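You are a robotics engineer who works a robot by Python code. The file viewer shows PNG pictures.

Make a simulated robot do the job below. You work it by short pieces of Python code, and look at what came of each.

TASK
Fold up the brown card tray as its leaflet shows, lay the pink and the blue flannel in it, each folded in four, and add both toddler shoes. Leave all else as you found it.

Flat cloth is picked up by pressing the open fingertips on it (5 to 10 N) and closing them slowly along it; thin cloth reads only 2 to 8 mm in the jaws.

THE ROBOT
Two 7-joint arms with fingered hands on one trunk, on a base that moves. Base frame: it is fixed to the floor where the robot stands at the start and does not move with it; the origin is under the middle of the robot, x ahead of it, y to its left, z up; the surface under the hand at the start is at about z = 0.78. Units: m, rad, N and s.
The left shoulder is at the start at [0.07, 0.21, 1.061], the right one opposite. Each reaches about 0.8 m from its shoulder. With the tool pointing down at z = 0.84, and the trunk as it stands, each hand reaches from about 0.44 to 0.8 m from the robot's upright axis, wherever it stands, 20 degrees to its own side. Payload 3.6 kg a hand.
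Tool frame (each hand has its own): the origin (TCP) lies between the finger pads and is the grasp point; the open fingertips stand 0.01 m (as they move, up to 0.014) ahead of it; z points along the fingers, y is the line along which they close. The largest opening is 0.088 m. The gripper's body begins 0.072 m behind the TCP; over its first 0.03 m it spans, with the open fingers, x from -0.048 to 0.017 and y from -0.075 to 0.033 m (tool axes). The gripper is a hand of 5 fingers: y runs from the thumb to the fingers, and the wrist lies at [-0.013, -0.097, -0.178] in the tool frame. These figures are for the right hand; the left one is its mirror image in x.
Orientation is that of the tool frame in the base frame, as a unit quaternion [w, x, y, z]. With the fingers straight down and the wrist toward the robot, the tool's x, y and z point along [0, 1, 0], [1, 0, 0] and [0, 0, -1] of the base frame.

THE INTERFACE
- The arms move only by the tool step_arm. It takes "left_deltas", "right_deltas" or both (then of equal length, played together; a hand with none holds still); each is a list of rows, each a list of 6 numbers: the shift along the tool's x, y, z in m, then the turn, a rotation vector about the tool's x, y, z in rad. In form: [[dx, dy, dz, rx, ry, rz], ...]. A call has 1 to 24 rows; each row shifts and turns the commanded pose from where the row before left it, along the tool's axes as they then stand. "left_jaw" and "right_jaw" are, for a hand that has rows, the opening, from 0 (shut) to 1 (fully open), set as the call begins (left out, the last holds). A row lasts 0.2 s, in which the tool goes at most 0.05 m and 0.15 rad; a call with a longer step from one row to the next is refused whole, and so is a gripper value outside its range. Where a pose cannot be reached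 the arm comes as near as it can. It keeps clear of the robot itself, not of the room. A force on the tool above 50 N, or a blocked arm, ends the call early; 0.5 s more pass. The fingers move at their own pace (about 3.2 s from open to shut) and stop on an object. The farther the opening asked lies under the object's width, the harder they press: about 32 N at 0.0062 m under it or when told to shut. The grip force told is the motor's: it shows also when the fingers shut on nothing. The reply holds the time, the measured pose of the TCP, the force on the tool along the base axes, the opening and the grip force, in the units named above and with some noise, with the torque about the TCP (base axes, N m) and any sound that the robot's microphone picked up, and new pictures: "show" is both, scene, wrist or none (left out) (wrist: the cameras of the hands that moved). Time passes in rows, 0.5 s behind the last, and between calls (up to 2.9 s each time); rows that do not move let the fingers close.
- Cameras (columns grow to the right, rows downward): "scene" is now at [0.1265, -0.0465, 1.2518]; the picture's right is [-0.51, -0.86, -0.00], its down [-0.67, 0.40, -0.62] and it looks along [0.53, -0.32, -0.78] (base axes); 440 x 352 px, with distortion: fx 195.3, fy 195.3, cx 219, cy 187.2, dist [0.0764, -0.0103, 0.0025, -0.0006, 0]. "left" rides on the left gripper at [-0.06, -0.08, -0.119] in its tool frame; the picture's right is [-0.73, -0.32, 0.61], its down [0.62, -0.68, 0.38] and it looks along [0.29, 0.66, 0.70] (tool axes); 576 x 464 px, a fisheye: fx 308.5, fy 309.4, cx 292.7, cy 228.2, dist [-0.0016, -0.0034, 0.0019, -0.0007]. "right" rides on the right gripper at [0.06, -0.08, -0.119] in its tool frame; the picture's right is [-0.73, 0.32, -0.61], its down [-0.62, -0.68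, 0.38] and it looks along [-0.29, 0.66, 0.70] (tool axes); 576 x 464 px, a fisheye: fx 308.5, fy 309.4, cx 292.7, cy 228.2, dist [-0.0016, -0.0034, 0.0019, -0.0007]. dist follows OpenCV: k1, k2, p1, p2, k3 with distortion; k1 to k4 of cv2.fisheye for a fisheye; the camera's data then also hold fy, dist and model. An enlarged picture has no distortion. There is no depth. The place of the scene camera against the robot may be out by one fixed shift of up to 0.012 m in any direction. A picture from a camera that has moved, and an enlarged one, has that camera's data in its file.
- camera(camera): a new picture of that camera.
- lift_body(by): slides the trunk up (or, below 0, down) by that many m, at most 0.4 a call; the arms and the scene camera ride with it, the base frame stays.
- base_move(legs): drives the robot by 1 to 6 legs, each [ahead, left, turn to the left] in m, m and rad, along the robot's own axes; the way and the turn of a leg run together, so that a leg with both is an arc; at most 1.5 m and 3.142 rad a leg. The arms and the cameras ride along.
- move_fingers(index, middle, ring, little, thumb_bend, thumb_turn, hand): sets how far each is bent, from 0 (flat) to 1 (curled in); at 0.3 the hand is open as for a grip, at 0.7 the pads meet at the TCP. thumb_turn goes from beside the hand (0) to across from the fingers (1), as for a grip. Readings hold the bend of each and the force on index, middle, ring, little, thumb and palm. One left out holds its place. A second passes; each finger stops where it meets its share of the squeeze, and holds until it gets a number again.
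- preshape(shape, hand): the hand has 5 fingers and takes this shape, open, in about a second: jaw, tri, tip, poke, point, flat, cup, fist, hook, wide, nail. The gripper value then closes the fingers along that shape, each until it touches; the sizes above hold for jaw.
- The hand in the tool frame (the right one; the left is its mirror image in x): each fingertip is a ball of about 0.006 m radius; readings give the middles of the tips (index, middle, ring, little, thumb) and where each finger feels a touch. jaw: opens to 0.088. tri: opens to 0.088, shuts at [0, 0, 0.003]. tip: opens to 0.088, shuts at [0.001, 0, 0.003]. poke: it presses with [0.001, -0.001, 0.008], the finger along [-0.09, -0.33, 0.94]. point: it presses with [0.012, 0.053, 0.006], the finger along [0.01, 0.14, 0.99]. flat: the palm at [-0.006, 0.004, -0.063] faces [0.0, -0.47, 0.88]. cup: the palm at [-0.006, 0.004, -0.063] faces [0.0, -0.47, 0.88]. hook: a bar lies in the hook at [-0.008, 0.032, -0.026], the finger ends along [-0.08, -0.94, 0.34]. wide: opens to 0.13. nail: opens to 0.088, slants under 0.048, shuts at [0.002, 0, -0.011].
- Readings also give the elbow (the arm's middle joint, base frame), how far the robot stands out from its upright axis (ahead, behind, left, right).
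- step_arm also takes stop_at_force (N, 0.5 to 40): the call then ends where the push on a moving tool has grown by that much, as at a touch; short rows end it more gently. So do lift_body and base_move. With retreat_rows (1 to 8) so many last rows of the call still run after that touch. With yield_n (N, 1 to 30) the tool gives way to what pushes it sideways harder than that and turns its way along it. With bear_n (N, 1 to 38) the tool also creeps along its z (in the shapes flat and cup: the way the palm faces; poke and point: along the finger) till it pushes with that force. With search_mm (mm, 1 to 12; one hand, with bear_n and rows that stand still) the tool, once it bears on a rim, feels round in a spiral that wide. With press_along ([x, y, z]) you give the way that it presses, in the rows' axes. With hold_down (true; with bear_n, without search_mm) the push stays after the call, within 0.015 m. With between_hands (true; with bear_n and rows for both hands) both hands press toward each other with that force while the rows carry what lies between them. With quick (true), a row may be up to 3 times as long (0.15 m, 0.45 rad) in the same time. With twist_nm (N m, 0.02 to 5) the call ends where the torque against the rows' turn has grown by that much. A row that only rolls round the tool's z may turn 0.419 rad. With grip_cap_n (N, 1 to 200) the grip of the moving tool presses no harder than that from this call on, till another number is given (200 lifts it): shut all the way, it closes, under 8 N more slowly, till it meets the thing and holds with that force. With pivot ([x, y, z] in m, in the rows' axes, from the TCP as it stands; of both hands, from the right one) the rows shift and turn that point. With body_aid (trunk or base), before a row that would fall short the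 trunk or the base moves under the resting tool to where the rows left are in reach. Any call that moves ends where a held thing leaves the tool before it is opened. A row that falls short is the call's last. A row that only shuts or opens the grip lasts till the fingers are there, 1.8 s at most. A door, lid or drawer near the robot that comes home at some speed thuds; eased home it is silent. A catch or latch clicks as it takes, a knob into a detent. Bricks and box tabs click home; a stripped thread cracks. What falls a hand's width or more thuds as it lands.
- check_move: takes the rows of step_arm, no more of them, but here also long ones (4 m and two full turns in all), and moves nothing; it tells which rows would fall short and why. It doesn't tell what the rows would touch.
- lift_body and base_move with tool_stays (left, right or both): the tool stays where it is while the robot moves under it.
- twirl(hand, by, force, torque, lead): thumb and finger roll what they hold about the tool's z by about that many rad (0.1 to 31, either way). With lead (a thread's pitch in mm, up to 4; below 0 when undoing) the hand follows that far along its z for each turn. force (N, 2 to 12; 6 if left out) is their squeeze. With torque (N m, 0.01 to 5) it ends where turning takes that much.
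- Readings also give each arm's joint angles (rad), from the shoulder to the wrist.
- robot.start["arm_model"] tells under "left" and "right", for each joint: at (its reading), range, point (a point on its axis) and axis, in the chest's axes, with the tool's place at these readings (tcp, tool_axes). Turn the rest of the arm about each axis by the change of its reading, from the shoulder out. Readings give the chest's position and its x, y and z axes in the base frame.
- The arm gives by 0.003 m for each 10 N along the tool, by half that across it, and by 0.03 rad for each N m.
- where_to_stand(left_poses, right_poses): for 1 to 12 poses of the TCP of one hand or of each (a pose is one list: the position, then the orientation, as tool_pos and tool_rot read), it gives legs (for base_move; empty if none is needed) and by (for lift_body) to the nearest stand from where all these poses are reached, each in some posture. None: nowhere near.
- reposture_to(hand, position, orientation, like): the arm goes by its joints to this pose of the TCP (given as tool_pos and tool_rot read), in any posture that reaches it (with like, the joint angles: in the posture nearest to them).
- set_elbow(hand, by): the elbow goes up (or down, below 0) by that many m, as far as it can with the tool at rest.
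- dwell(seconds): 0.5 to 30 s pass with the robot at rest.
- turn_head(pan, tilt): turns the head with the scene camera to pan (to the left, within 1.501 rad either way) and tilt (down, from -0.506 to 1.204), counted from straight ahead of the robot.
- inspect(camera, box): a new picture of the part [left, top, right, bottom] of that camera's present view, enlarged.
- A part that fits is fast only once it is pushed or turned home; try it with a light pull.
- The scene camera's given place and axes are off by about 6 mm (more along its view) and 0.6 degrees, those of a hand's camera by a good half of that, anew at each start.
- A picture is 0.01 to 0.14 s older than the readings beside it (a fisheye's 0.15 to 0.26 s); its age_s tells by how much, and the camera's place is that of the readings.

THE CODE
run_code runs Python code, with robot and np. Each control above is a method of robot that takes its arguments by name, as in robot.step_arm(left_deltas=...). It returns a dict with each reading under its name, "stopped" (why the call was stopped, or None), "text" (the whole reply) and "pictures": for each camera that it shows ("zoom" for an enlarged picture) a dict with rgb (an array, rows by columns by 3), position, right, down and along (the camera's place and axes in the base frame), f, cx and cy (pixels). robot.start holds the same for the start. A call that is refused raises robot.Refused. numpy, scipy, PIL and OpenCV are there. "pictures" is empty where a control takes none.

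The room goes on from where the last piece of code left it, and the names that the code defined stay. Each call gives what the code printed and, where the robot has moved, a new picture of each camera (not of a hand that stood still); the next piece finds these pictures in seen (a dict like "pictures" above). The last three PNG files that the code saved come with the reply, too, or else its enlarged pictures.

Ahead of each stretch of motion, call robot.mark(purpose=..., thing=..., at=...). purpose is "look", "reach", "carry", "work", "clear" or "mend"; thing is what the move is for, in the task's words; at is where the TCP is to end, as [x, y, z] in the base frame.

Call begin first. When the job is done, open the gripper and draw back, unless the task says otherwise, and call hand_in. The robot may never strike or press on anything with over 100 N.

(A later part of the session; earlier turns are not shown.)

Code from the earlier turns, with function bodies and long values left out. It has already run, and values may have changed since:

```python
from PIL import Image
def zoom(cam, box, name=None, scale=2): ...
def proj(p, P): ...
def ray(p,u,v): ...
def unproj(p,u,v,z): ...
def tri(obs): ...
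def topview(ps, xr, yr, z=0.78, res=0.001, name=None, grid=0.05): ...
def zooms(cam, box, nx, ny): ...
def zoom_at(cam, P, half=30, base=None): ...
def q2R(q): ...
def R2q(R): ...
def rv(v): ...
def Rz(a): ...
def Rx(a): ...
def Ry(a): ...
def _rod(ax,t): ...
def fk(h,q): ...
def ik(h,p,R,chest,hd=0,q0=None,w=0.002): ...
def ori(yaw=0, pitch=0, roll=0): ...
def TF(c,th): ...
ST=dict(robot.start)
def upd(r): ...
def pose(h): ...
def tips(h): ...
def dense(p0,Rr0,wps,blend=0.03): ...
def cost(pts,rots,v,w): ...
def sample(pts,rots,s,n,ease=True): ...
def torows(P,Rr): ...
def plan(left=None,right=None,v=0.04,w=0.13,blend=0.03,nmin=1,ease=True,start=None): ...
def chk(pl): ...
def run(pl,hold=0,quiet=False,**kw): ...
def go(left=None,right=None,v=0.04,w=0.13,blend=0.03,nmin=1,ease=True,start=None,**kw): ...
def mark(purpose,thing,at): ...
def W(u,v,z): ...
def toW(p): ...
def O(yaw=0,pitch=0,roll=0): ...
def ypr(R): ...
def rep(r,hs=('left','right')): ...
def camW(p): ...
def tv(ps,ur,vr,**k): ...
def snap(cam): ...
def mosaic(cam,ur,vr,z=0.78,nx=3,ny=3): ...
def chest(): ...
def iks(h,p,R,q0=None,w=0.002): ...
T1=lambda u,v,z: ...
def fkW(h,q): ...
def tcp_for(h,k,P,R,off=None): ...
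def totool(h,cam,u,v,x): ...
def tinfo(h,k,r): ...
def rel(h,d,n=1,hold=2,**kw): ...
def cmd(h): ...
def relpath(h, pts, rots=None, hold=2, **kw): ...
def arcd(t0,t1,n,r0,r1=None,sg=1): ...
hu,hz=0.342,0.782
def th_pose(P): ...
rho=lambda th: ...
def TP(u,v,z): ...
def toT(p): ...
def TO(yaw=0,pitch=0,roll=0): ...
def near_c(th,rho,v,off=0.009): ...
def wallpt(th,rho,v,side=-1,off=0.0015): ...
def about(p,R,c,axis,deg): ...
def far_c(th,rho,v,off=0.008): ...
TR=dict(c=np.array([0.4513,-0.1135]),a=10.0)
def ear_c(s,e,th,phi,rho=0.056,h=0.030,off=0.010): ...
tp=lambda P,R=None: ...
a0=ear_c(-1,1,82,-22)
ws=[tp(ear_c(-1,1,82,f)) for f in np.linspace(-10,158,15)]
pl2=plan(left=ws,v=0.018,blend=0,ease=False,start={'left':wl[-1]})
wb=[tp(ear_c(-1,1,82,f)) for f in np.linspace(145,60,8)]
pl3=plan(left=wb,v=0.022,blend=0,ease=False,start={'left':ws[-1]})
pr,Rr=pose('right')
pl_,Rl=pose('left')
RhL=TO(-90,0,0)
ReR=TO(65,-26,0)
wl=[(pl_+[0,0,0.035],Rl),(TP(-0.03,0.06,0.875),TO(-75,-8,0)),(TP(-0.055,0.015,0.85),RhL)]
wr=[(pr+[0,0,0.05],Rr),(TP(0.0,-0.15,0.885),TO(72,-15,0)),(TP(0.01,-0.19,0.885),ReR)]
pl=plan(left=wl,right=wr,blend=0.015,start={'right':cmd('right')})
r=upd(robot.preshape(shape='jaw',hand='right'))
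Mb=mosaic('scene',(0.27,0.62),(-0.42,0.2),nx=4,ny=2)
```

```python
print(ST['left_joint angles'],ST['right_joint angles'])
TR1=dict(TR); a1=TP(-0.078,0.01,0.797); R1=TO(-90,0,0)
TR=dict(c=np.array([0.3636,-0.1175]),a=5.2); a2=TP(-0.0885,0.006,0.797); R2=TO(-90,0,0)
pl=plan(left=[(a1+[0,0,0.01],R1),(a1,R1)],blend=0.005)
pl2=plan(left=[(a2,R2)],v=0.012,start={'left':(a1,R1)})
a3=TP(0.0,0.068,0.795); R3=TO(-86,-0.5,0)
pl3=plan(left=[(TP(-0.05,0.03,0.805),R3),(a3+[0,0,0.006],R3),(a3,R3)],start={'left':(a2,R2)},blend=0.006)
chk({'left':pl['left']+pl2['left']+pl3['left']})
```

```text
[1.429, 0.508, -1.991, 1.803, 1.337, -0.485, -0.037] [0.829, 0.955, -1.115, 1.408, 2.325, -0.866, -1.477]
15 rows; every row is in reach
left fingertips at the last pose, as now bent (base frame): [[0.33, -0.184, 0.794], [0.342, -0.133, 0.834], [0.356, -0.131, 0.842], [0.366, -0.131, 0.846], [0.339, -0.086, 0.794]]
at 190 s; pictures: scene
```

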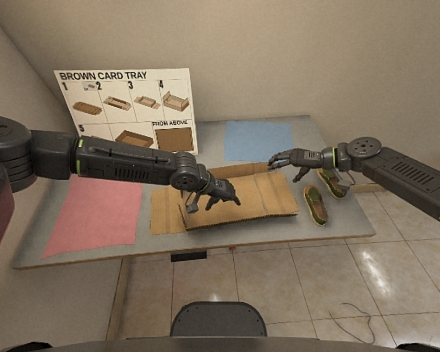

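```python
mark('work','brown card tray',a2)
r=run({'left':pl['left']+pl2['left']+[[0.]*6]+pl3['left']})
p,R=pose('left')
r=run(plan(left=[(p+[0,0,-0.005],R)],nmin=1),hold=5,bear_n=20,hold_down=True); print(toT(tips('left')))
Mb=mosaic('scene',(0.2,0.56),(-0.42,0.2),nx=4,ny=2)
tv(Mb,(0.2,0.60),(-0.46,0.22),res=0.0005,name='a.png',z=0.7825,grid=0.02)
```

```text
t 194.2 stopped: None
  left W [ 0.3571 -0.049   0.7951] ypr [-80.8, -0.6, 0.0] F [-0.7 -0.4 -0.1] w 0.0782 g 0.1 ff [0.0, 0.0, 0.0, 0.1, 0.1, 0.0]
  >> left joints allow a turn about the tool's z of: [0.0, -1.222]
t 196.1 stopped: None
  left W [ 0.3582 -0.05    0.7879] ypr [-80.8, -0.3, 0.4] F [-0.5  2.4 20.7] w 0.0766 g 0.0 ff [7.4, 0.1, 0.0, 0.1, 13.9, 0.0]
  >> left joints allow a turn about the tool's z of: [0.0, -1.222]
[[ 0.0038  0.0177  0.7858]
 [ 0.0084  0.0716  0.8266]
 [ 0.021   0.0753  0.835 ]
 [ 0.0309  0.0775  0.8388]
 [-0.003   0.1199  0.7884]]
at 197 s; pictures: scene, left, a.png
```

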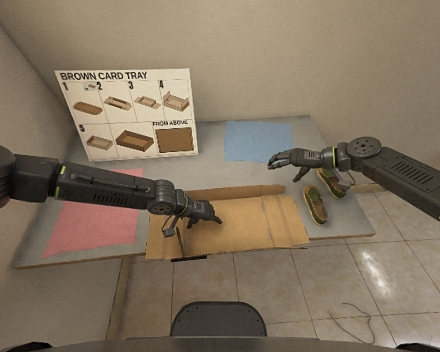

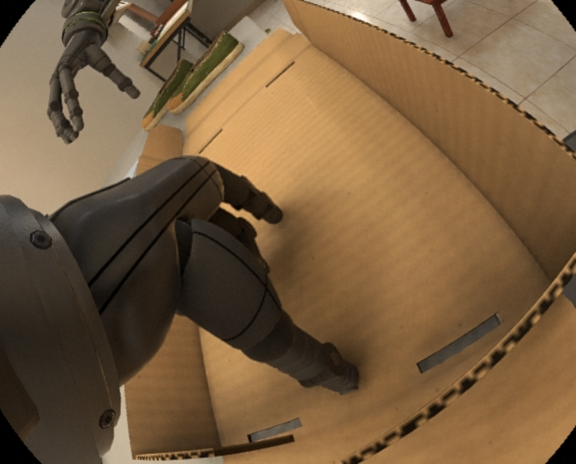

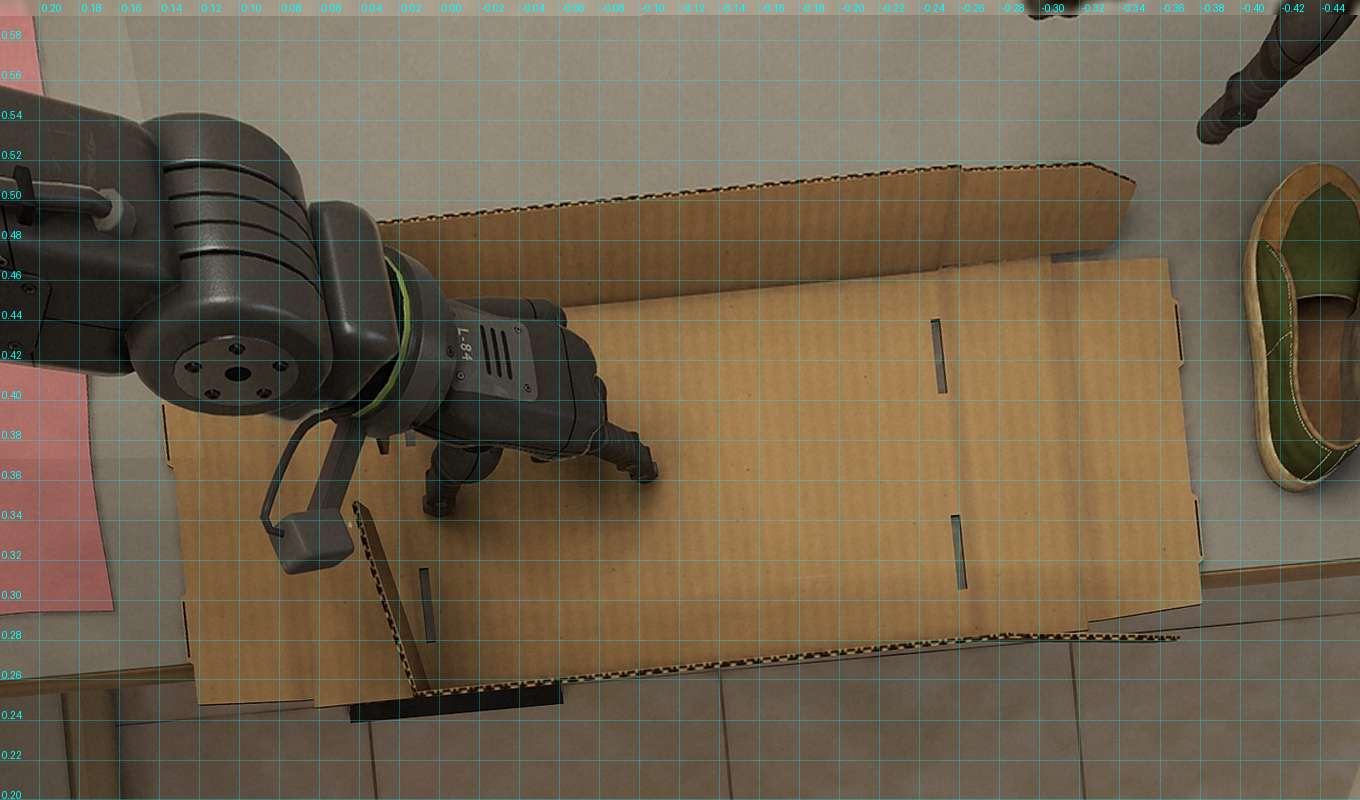

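```python
TR=dict(c=np.array([0.3598,-0.1218]),a=5.7)
Re=TO(55,-26,0); tj=np.array([0.0005,-0.0498,0.001])
tp=lambda P,R=None:(P-(Re if R is None else R)@tj, Re if R is None else R)
def ear_plan(s,e,th,f0,f1,pre,h,start=None):
    a0=ear_c(s,e,th,f0-12)
    wl=pre+[tp(a0+[0,0,0.04]),tp(a0)]
    ws=[tp(ear_c(s,e,th,f)) for f in np.linspace(f0,f1,15)]
    wb=[tp(ear_c(s,e,th,f)) for f in np.linspace(f1-12,60,8)]
    k=lambda w,st,**kw: plan(**{h:w},start=None if st is None else {h:st},**kw)[h]
    return k(wl,start,blend=0.012), k(ws,wl[-1],v=0.018,blend=0,ease=False)+[[0.]*6]*3+k(wb,ws[-1],v=0.022,blend=0,ease=False), wl[-1], ws[-1], wb[-1]
A1,B1,s1,m1,e1=ear_plan(1,-1,77,-3,157,[],'right')
A2,B2,s2,m2,e2=ear_plan(-1,-1,77,-10,164,[tp(TP(0.0,-0.195,0.845)),tp(TP(-0.09,-0.195,0.856))],'right',e1)
chk({'right':A1+B1})
for w in (s2,m2,e2): print(iks('right',*w,q0=[0.3,0.9,-1.0,2,1,-0.8,-0.3])[:3])
```

```text
21 rows; every row is in reach
right fingertips at the last pose, as now bent (base frame): [[0.408, -0.319, 0.862], [0.42, -0.328, 0.862], [0.429, -0.338, 0.864], [0.432, -0.354, 0.877], [0.351, -0.388, 0.821]]
(array([ 0.0841,  1.381 , -1.0492,  2.1408,  0.192 ,  0.1688,  0.5151]), np.float64(9.046602693587487e-06), np.float64(0.37249115011626666))
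(array([ 0.1804,  1.0226, -0.9672,  2.1693,  0.818 , -0.2737, -0.1375]), np.float64(9.586532620803743e-06), np.float64(0.34394266023787967))
(array([-0.173 ,  1.0057, -0.3998,  2.0484,  1.6973, -0.4986, -1.0468]), np.float64(1.5258541773579738e-05), np.float64(0.4648942520129937))
at 199 s; pictures: scene
```

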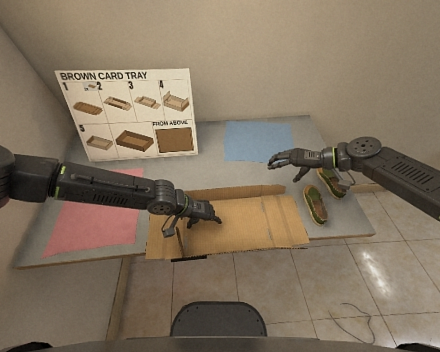

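```python
mark('reach','far right ear of the tray',s1[0]); r=run({'right':A1},quiet=True); print(r['stopped'],toT(tips('right'))[4])
mark('work','far right ear of the tray',m1[0]); r=run({'right':B1}); print(ST['right_joint angles'])
chk({'right':A2+B2})
Mb=mosaic('scene',(0.2,0.56),(-0.42,0.2),nx=4,ny=2)
tv(Mb,(0.2,0.60),(-0.46,0.22),res=0.0005,name='a.png',z=0.7825,grid=0.02)
```

```text
None [ 0.1242 -0.1891  0.8062]
t 205.3 stopped: None
  right W [ 0.4564 -0.2509  0.8438] ypr [60.7, -25.7, 0.5] F [-1.3 -0.   0.4] w 0.0871 g 0.0 ff [0.1, 0.0, 0.0, 0.1, 0.0, 0.0]
  >> right joints allow a turn about the tool's z of: [0.175, -2.793]
[0.698, 1.005, -1.216, 1.688, 2.196, -0.372, -1.269]
26 rows; every row is in reach
right fingertips at the last pose, as now bent (base frame): [[0.312, -0.267, 0.865], [0.324, -0.275, 0.866], [0.333, -0.286, 0.868], [0.336, -0.302, 0.881], [0.255, -0.335, 0.824]]
at 206 s; pictures: scene, right, a.png
```

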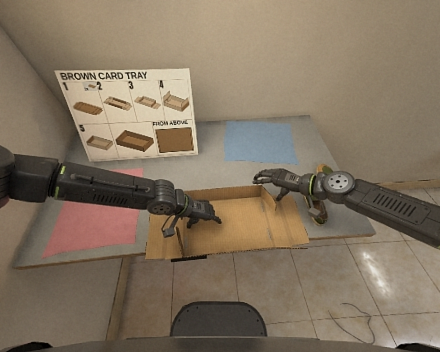

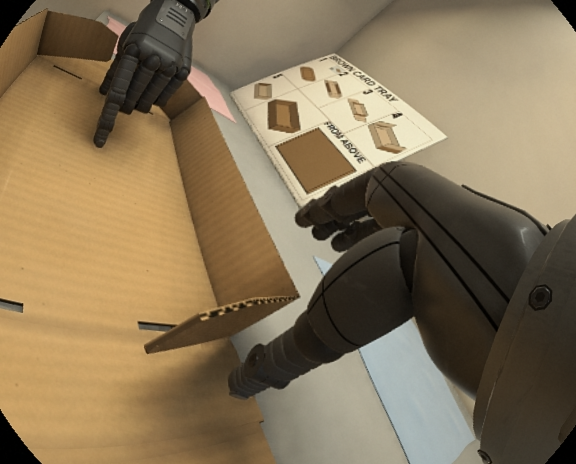

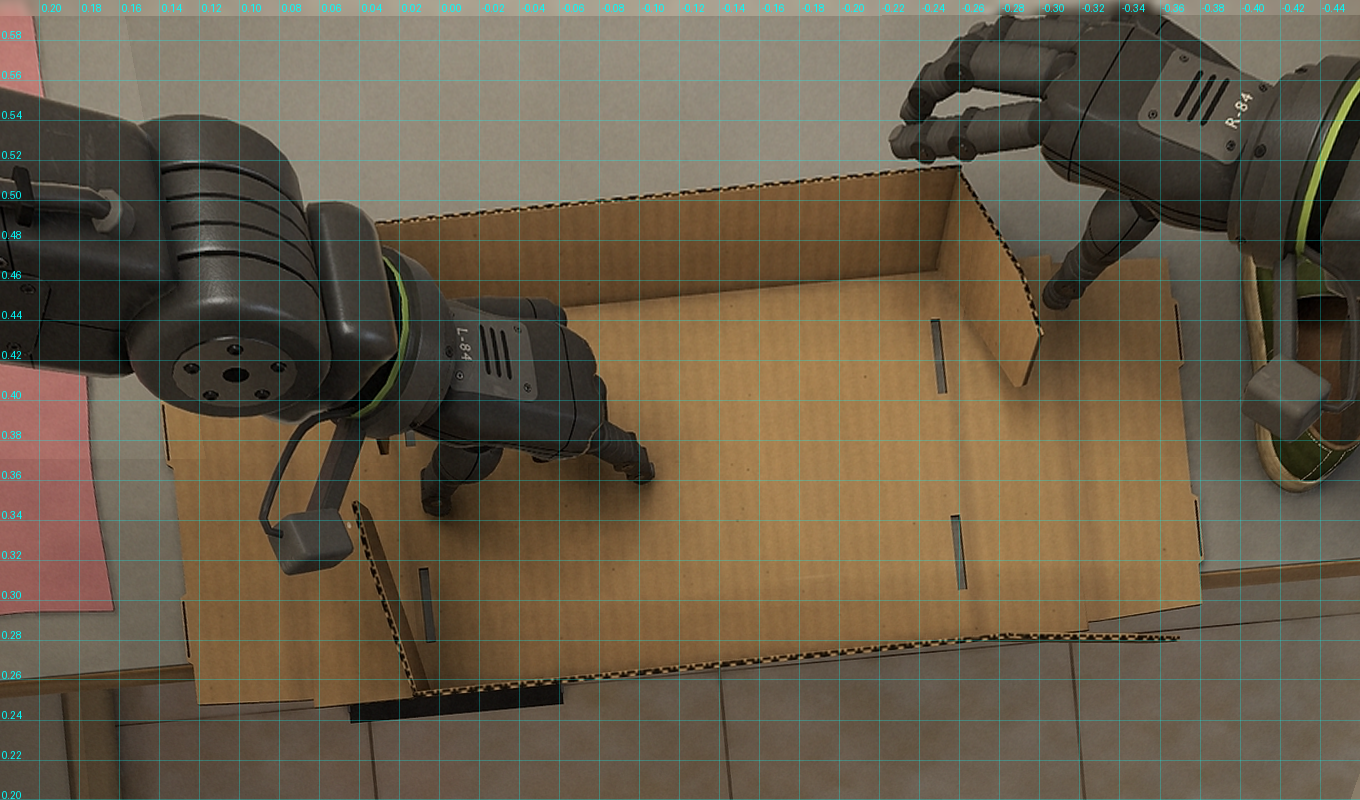

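```python
ws=[tp(ear_c(1,-1,77,f)) for f in np.linspace(70,160,9)]
wb=[tp(ear_c(1,-1,77,f)) for f in np.linspace(148,60,8)]
mark('work','far right ear of the tray',ws[-1][0])
r=go(right=ws,v=0.02,blend=0,ease=False,start={'right':e1},quiet=True)
r=upd(robot.dwell(seconds=2.5)); print(r['right_finger forces'])
r=go(right=wb,v=0.022,blend=0,ease=False,start={'right':ws[-1]},quiet=True)
mark('reach','near right ear of the tray',s2[0]); r=run({'right':A2},quiet=True); print(r['stopped'],toT(tips('right'))[4])
ws=[tp(ear_c(-1,-1,77,f)) for f in np.linspace(-10,160,15)]
wb=[tp(ear_c(-1,-1,77,f)) for f in np.linspace(148,60,8)]
mark('work','near right ear of the tray',ws[-1][0])
r=go(right=ws,v=0.018,blend=0,ease=False,start={'right':s2},quiet=True)
r=upd(robot.dwell(seconds=3)); print(r['right_finger forces'])
r=go(right=wb,v=0.022,blend=0,ease=False,start={'right':ws[-1]}); print(ST['right_joint angles'])
Mb=mosaic('scene',(0.2,0.56),(-0.42,0.2),nx=4,ny=2)
tv(Mb,(0.2,0.60),(-0.46,0.22),res=0.0005,name='a.png',z=0.7825,grid=0.02)
zoom('left',[80,0,400,240],'b.png');
```

```text
[0.0, 0.0, 0.0, 0.0, 0.6, 0.1]
None [-0.1296 -0.1871  0.8046]
[0.1, 0.1, 0.0, 0.1, 0.4, 0.0]
t 221.8 stopped: None
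  right W [ 0.3417 -0.2627  0.8443] ypr [60.6, -25.7, 0.4] F [-0.9  0.1  0.3] w 0.0871 g 0.1 ff [0.1, 0.0, 0.1, 0.0, 0.0, 0.0]
  >> right joints allow a turn about the tool's z of: [0.175, -4.189]
[0.269, 1.243, -0.991, 2.058, 2.119, -0.209, -1.304]
at 224 s; pictures: scene, right, a.png, b.png
```

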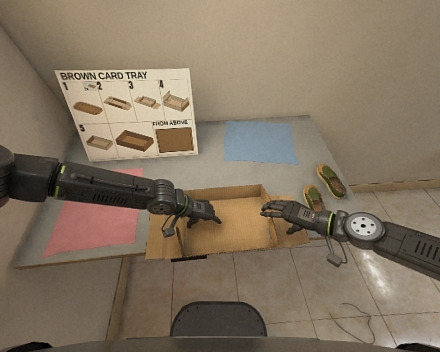

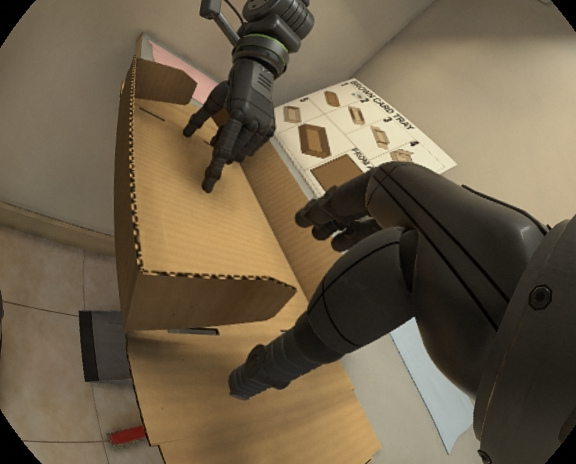

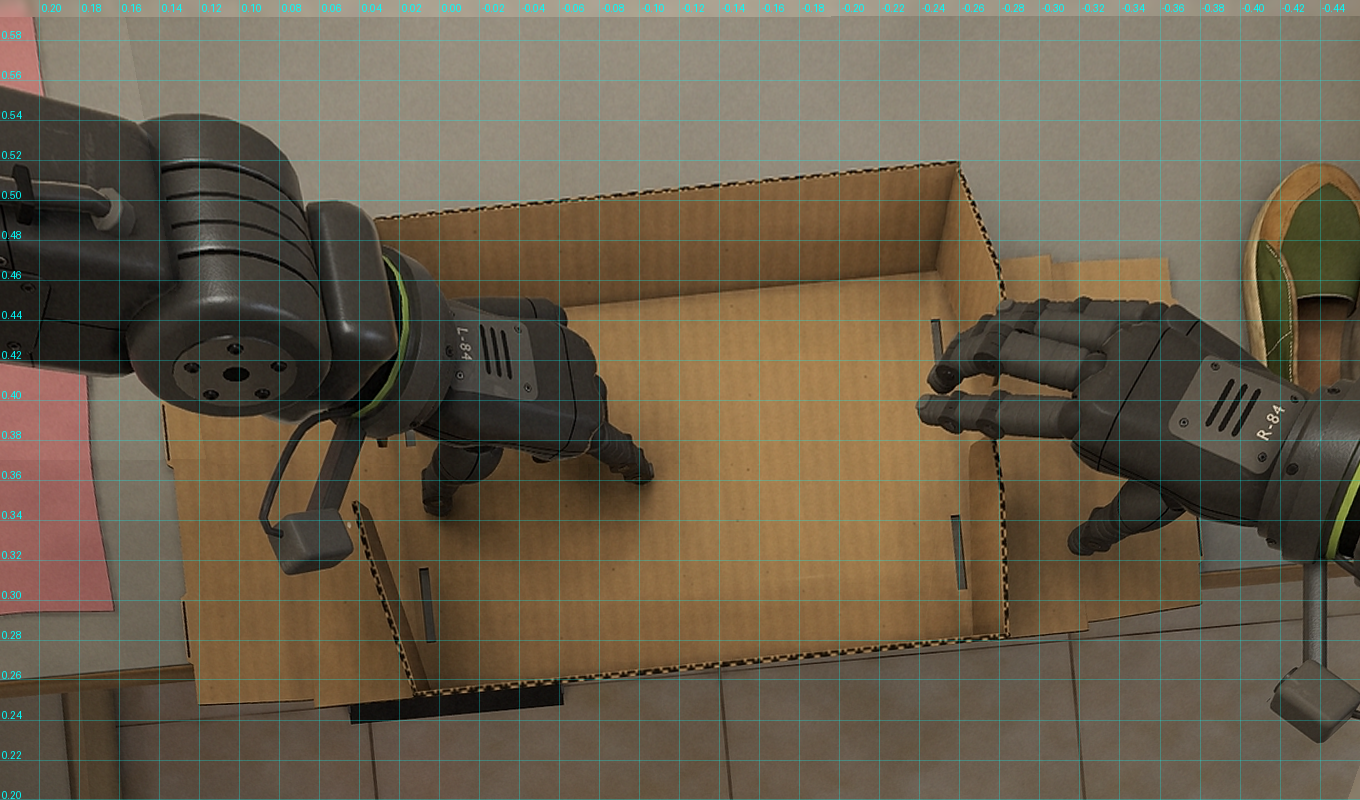

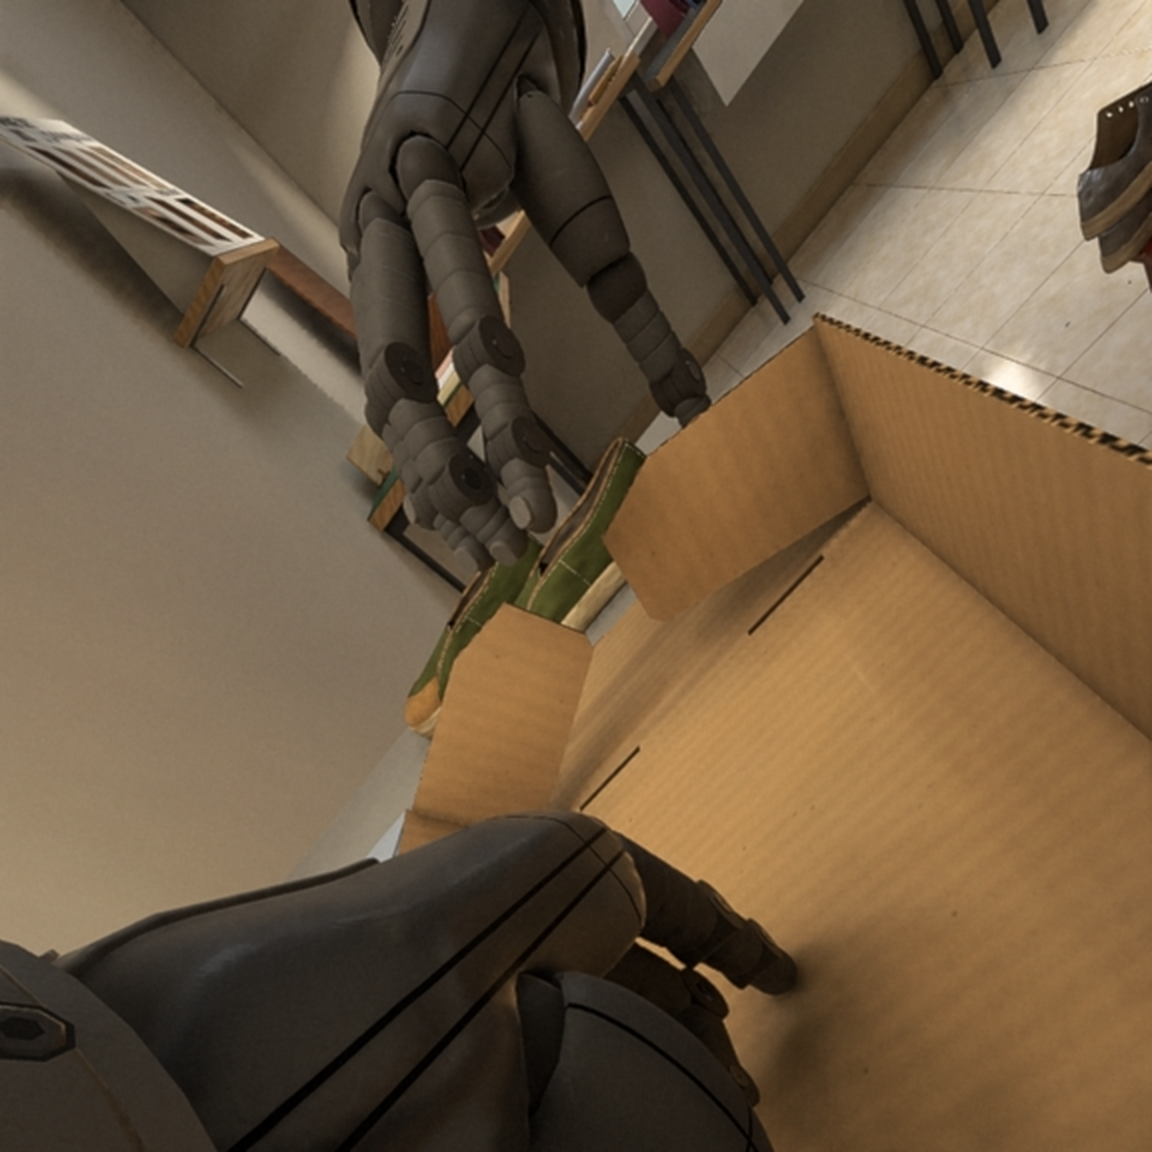

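```python
EC=0.139
def EP(e,u,w,z): return TP(u,e*(EC+w),z)
tj=np.array([0.0005,-0.026,0.004])
Rh=TO(48,-40,0)
wl=[tp(EP(-1,-0.095,0.10,0.825),TO(50,-34,0)),tp(EP(-1,-0.106,0.122,0.80),Rh),tp(EP(-1,-0.103,0.120,0.768),Rh)]
pl=plan(right=wl,v=0.025,blend=0.008); chk(pl)
mark('reach','right end flap of the tray',wl[-1][0])
r=run(pl,right_jaw=0.45,hold=2); print(r['right_fingertips'],toT(tips('right')),ST['right_joint angles'])
p=zoom_at('right',tips('right')[4],110); Image.fromarray(p['rgb']).resize((900,900)).save('a.png')
p=zoom_at('scene',tips('right')[4],30); Image.fromarray(p['rgb']).resize((1000,800)).save('b.png')
```

```text
8 rows; every row is in reach
right fingertips at the last pose, as now bent (base frame): [[0.219, -0.408, 0.816], [0.229, -0.418, 0.817], [0.237, -0.43, 0.819], [0.236, -0.448, 0.829], [0.164, -0.461, 0.754]]
t 228.4 stopped: None
  right W [ 0.294  -0.3763  0.7871] ypr [53.9, -40.0, -0.3] F [-1.6 -0.5  0.8] w 0.0398 g 0.1 ff [0.0, 0.0, 0.0, 0.1, 0.1, 0.1]
  >> right joints allow a turn about the tool's z of: [1.745, -2.269]
[[0.0048, 0.0256, 0.0029], [-0.0094, 0.0255, 0.0033], [-0.0232, 0.0252, -0.0004], [-0.0354, 0.0277, -0.0105], [0.0003, -0.0258, 0.0018]] [[-0.08   -0.2275  0.8013]
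 [-0.0693 -0.2368  0.801 ]
 [-0.0608 -0.248   0.8037]
 [-0.0549 -0.2595  0.8131]
 [-0.1034 -0.2604  0.7691]] [-0.576, 0.777, 0.052, 1.672, 2.426, -0.867, -1.997]
at 229 s; pictures: scene, right, a.png, b.png
```

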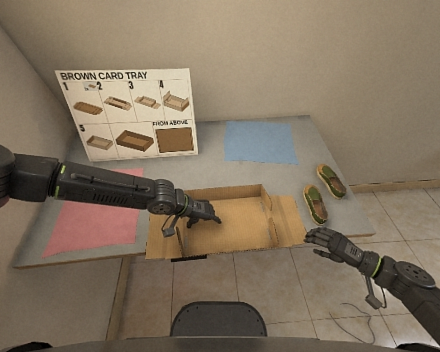

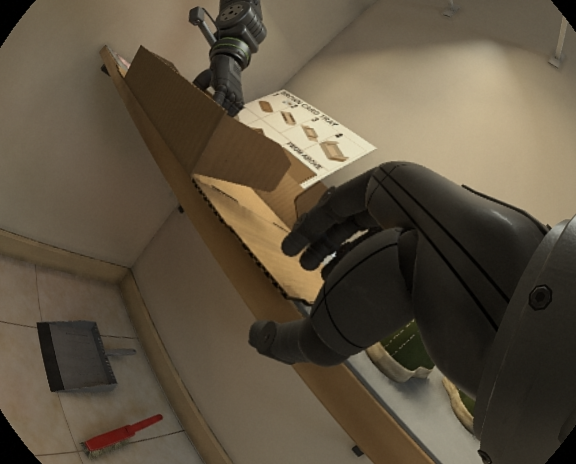

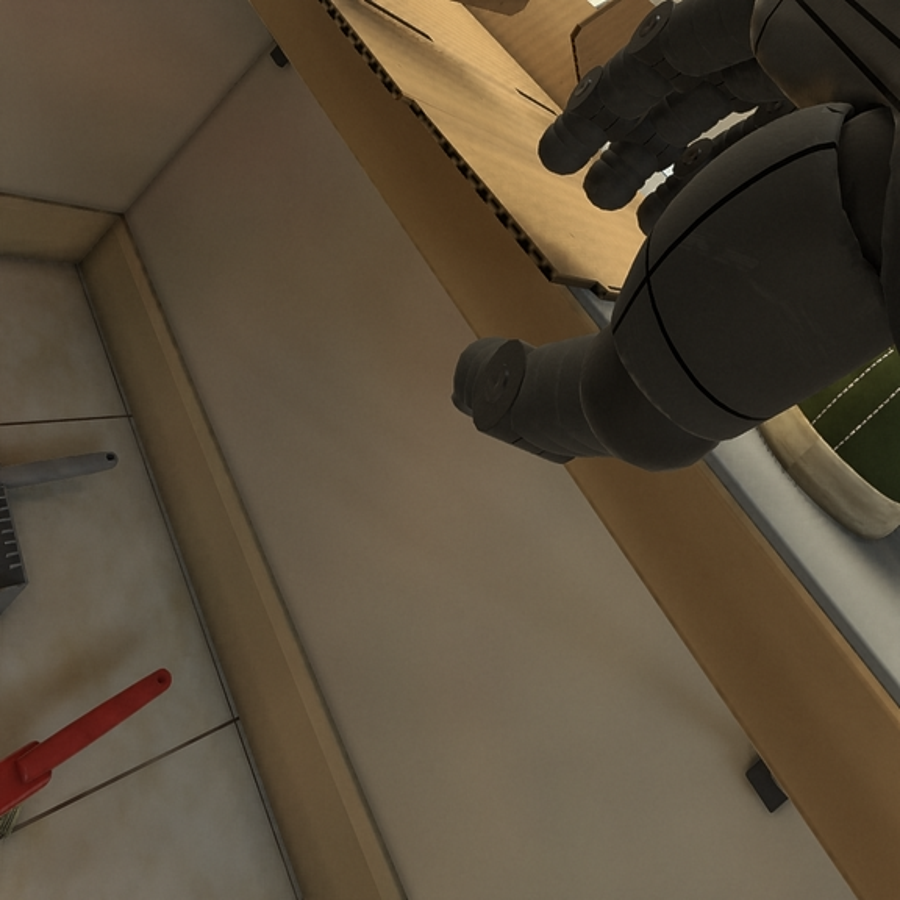

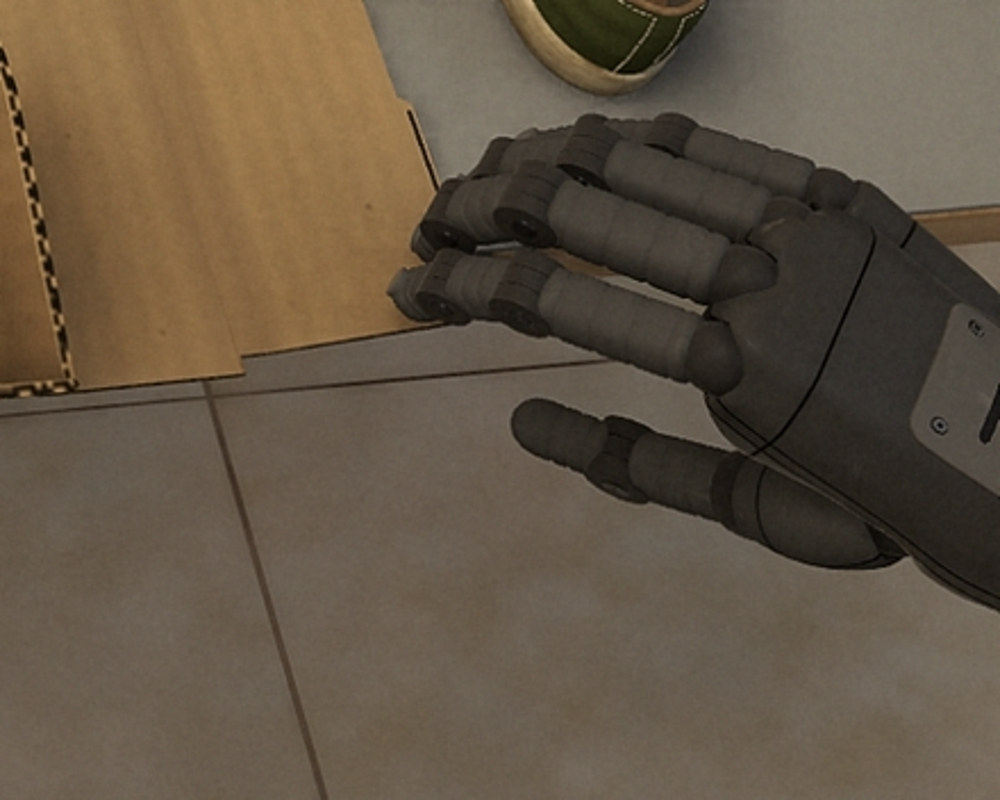

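```python
tj=np.array([0.0003,-0.0258,0.002])
def chain(th,be,l=0.038,off=0.009,a=0.056,s=0.006):
    t=np.radians(th); b=np.radians(be)
    P=a*np.array([np.cos(t),np.sin(t)])+s*np.array([np.cos(t+b/2),np.sin(t+b/2)])+l*np.array([np.cos(t+b),np.sin(t+b)])+off*np.array([np.sin(t+b),-np.cos(t+b)])
    return P[0],hz-0.001+P[1]
w_in=[tp(EP(-1,-0.098,0.104,0.7665),Rh),tp(EP(-1,-0.080,0.100,0.7665),Rh)]
arc=[]
for k in np.linspace(0,1,13):
    w_,z_=chain(2+86*k,25*k); arc.append(tp(EP(-1,-0.080+0.018*k,w_,z_),TO(48+27*k,-40,0)))
pl=plan(right=w_in,v=0.012,blend=0.003,ease=False); pl2=plan(right=arc,v=0.012,blend=0,ease=False,start={'right':w_in[-1]})
chk({'right':pl['right']+pl2['right']})
mark('work','right end wall of the tray',arc[-1][0])
n=7
r=run({'right':pl['right']+pl2['right'][:n]}); tinfo('right',4,r); print(toT(tips('right'))[4])
zoom('scene',[200,150,360,280],'a.png',2)
zoom('left',[80,0,400,240],'b.png');
```

```text
20 rows; every row is in reach
right fingertips at the last pose, as now bent (base frame): [[0.249, -0.291, 0.914], [0.262, -0.296, 0.914], [0.274, -0.303, 0.917], [0.284, -0.313, 0.926], [0.238, -0.329, 0.882]]
t 233.9 stopped: None
  right W [ 0.3173 -0.3319  0.8594] ypr [64.6, -40.1, 0.1] F [-2.7 -1.9 -1. ] w 0.0394 g 0.2 ff [0.0, 0.1, 0.1, 0.0, 1.8, 0.0]
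  >> right joints allow a turn about the tool's z of: [1.571, -2.443]
   tip [ 0.3101 -0.3489  0.84  ] tool [-0.0008 -0.0266  0.003 ] touch (array([ 0.3097, -0.3456,  0.8438]), array([-0.4,  3.3,  3.8])) meanF None
[-0.072 -0.221  0.84 ]
at 234 s; pictures: scene, right, a.png, b.png
```

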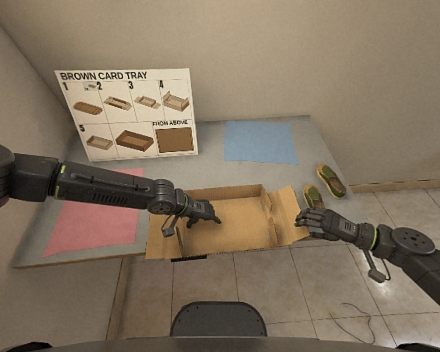

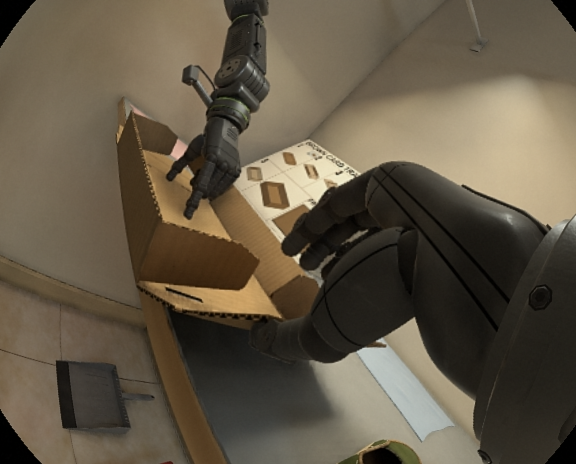

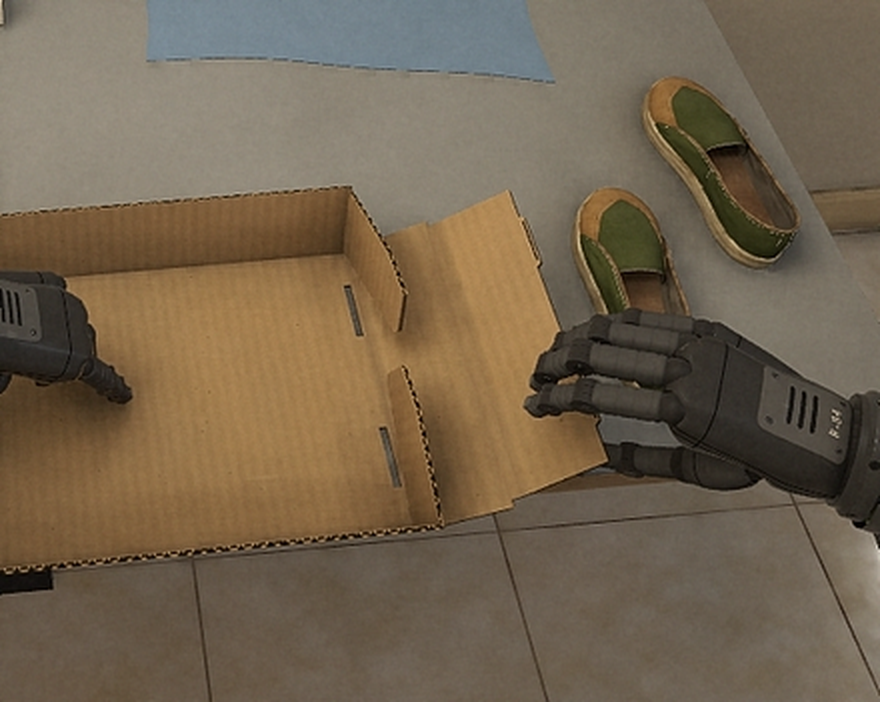

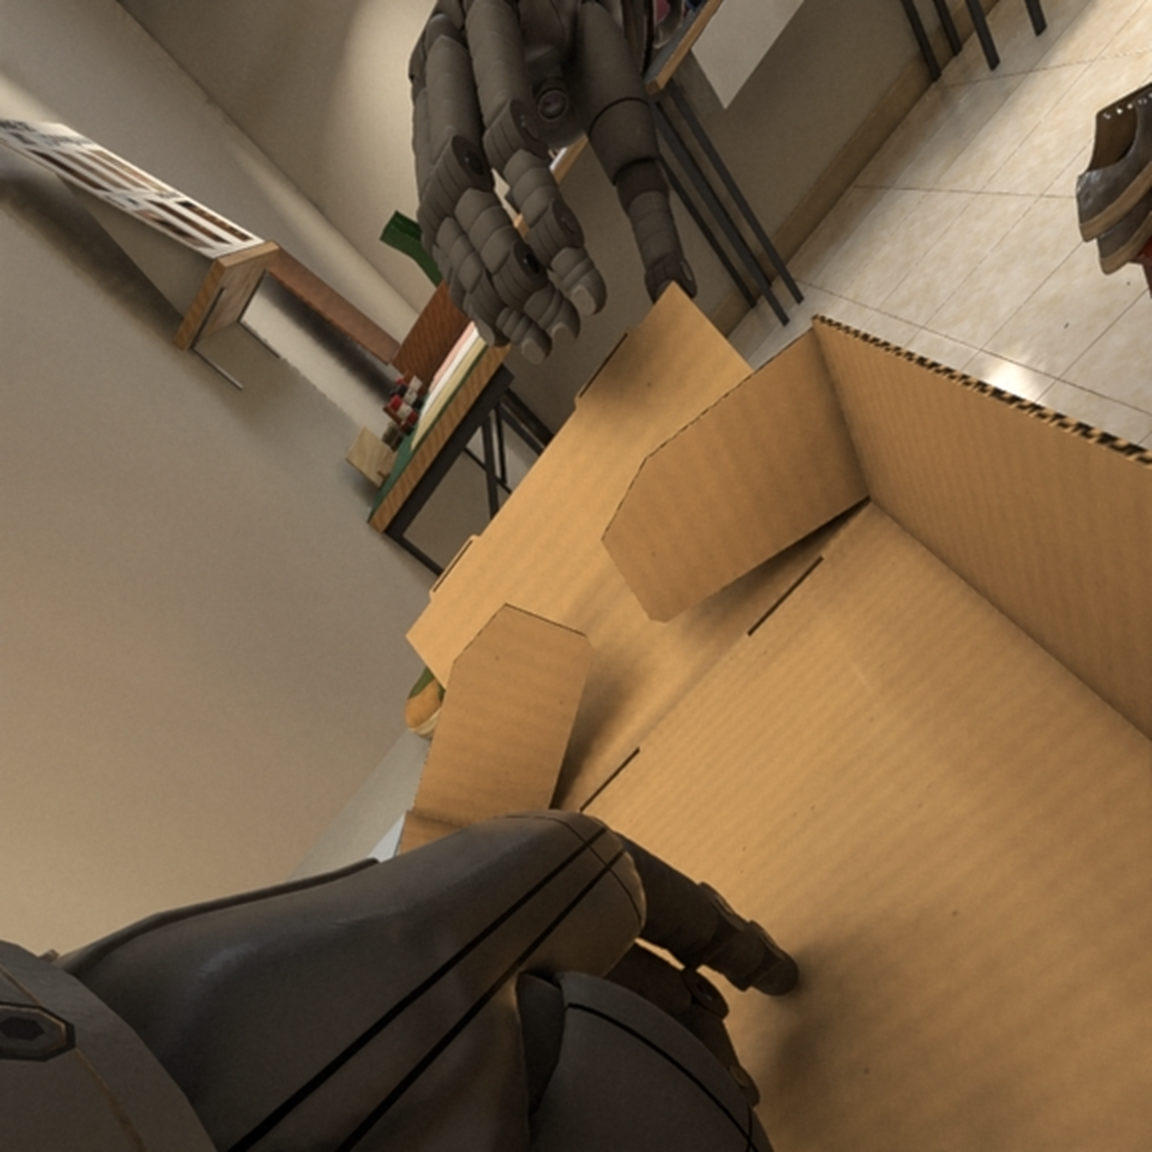

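```python
r=run({'right':pl2['right'][n:]},hold=1); tinfo('right',4,r); print(toT(tips('right'))[4]); last=arc[-1]
zoom('scene',[200,150,360,280],'a.png',2)
zoom('left',[80,0,400,240],'b.png');
```

```text
t 239.0 stopped: None
  right W [ 0.315  -0.2437  0.9005] ypr [80.7, -39.8, 0.2] F [-2.6 -2.4 -0.3] w 0.039 g 0.1 ff [0.1, 0.1, 0.0, 0.0, 1.2, 0.0]
  >> right joints allow a turn about the tool's z of: [1.396, -2.618]
   tip [ 0.3118 -0.2612  0.8815] tool [ 0.0003 -0.0258  0.0032] touch (array([ 0.3119, -0.256 ,  0.8798]), array([ 0.1,  5.1, -1.7])) meanF None
[-0.0616 -0.1339  0.8815]
at 240 s; pictures: scene, right, a.png, b.png
```

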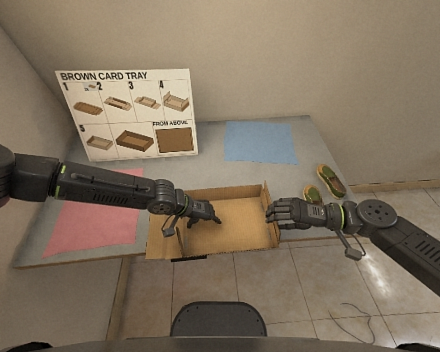

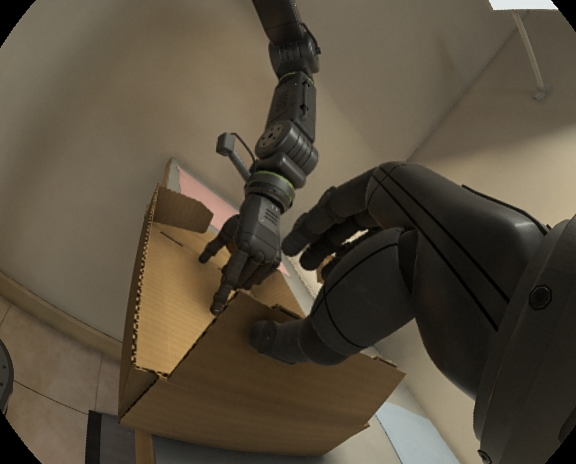

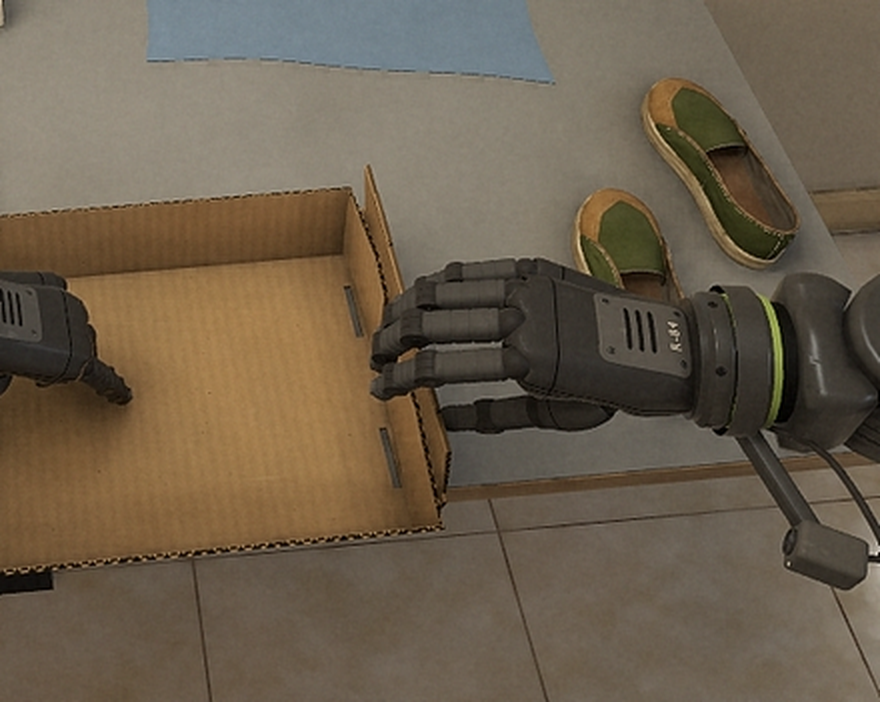

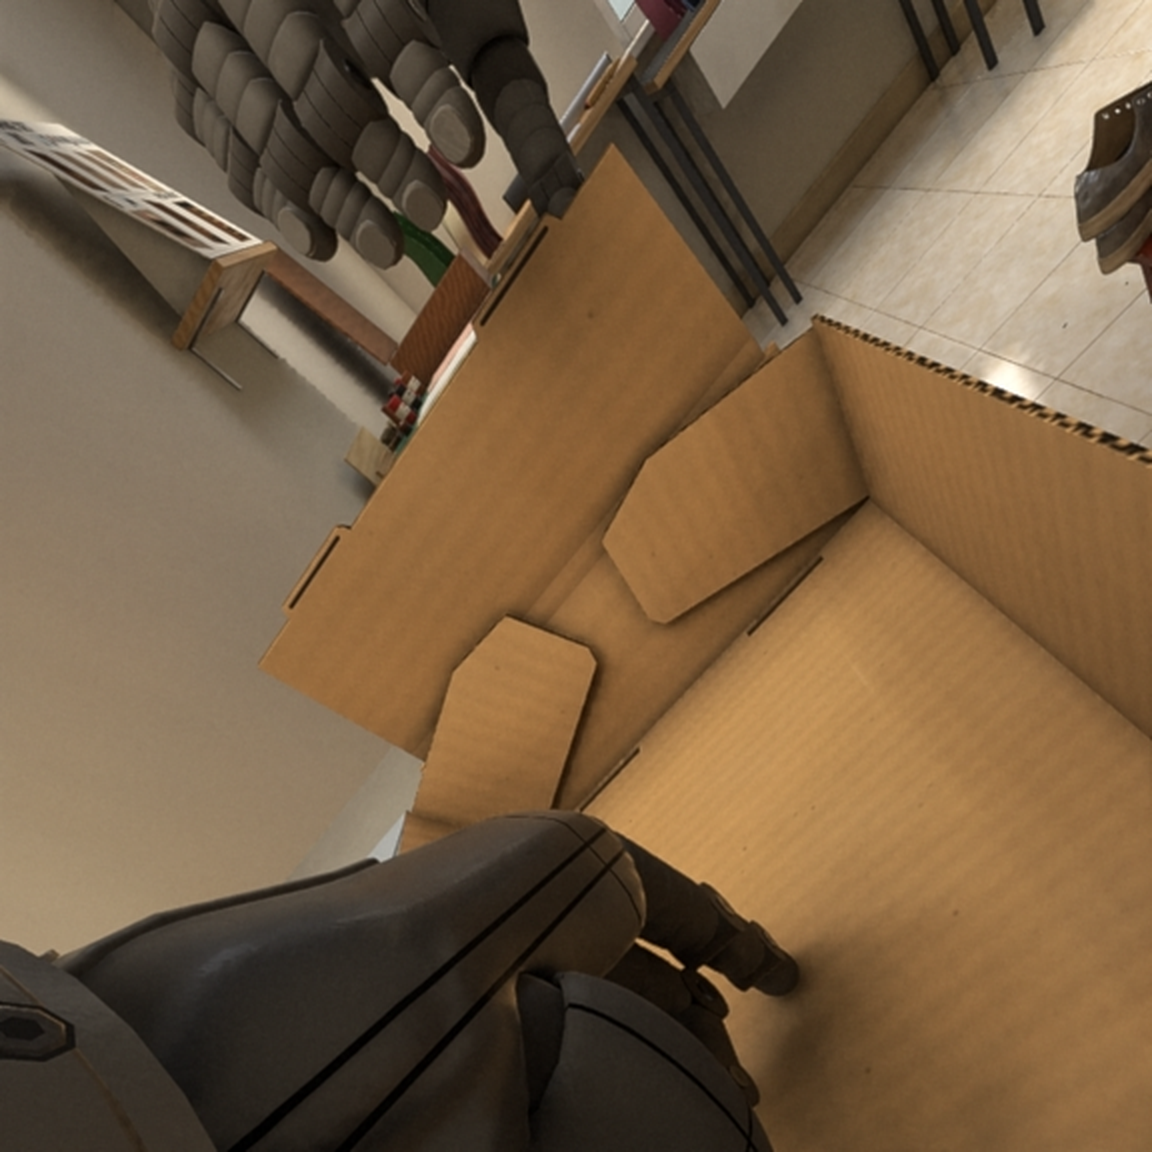

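```python
arc2=[]
for k in np.linspace(0.1,1,10):
    w_,z_=chain(88+1*k,25+67*k,l=0.038-0.002*k,off=0.010); arc2.append(tp(EP(-1,-0.062+0.012*k,w_,z_),TO(75+8*k,-40,0)))
mark('work','right inner wall of the tray',arc2[-1][0])
r=go(right=arc2,v=0.008,blend=0,ease=False,start={'right':last},hold=1); last=arc2[-1]; tinfo('right',4,r); print(toT(tips('right')))
zoom('scene',[200,150,360,280],'a.png',2)
zoom('left',[80,0,400,240],'b.png');
```

```text
t 241.9 stopped: None
  right W [ 0.3205 -0.2076  0.8715] ypr [88.9, -39.9, -0.1] F [-4.2 -1.7  5.5] w 0.0383 g 0.0 ff [0.0, 0.0, 0.0, 0.0, 5.2, 0.0]
  >> right joints allow a turn about the tool's z of: [0.698, -2.443]
   tip [ 0.3202 -0.2239  0.8542] tool [ 0.     -0.0236  0.0028] touch (array([ 0.3175, -0.2225,  0.8466]), array([-2.8,  1.4, -7.6])) meanF None
[[-0.0498 -0.0596  0.8857]
 [-0.0357 -0.0611  0.8853]
 [-0.0223 -0.0654  0.888 ]
 [-0.0108 -0.0714  0.8974]
 [-0.0495 -0.0977  0.8542]]
at 242 s; pictures: scene, right, a.png, b.png
```

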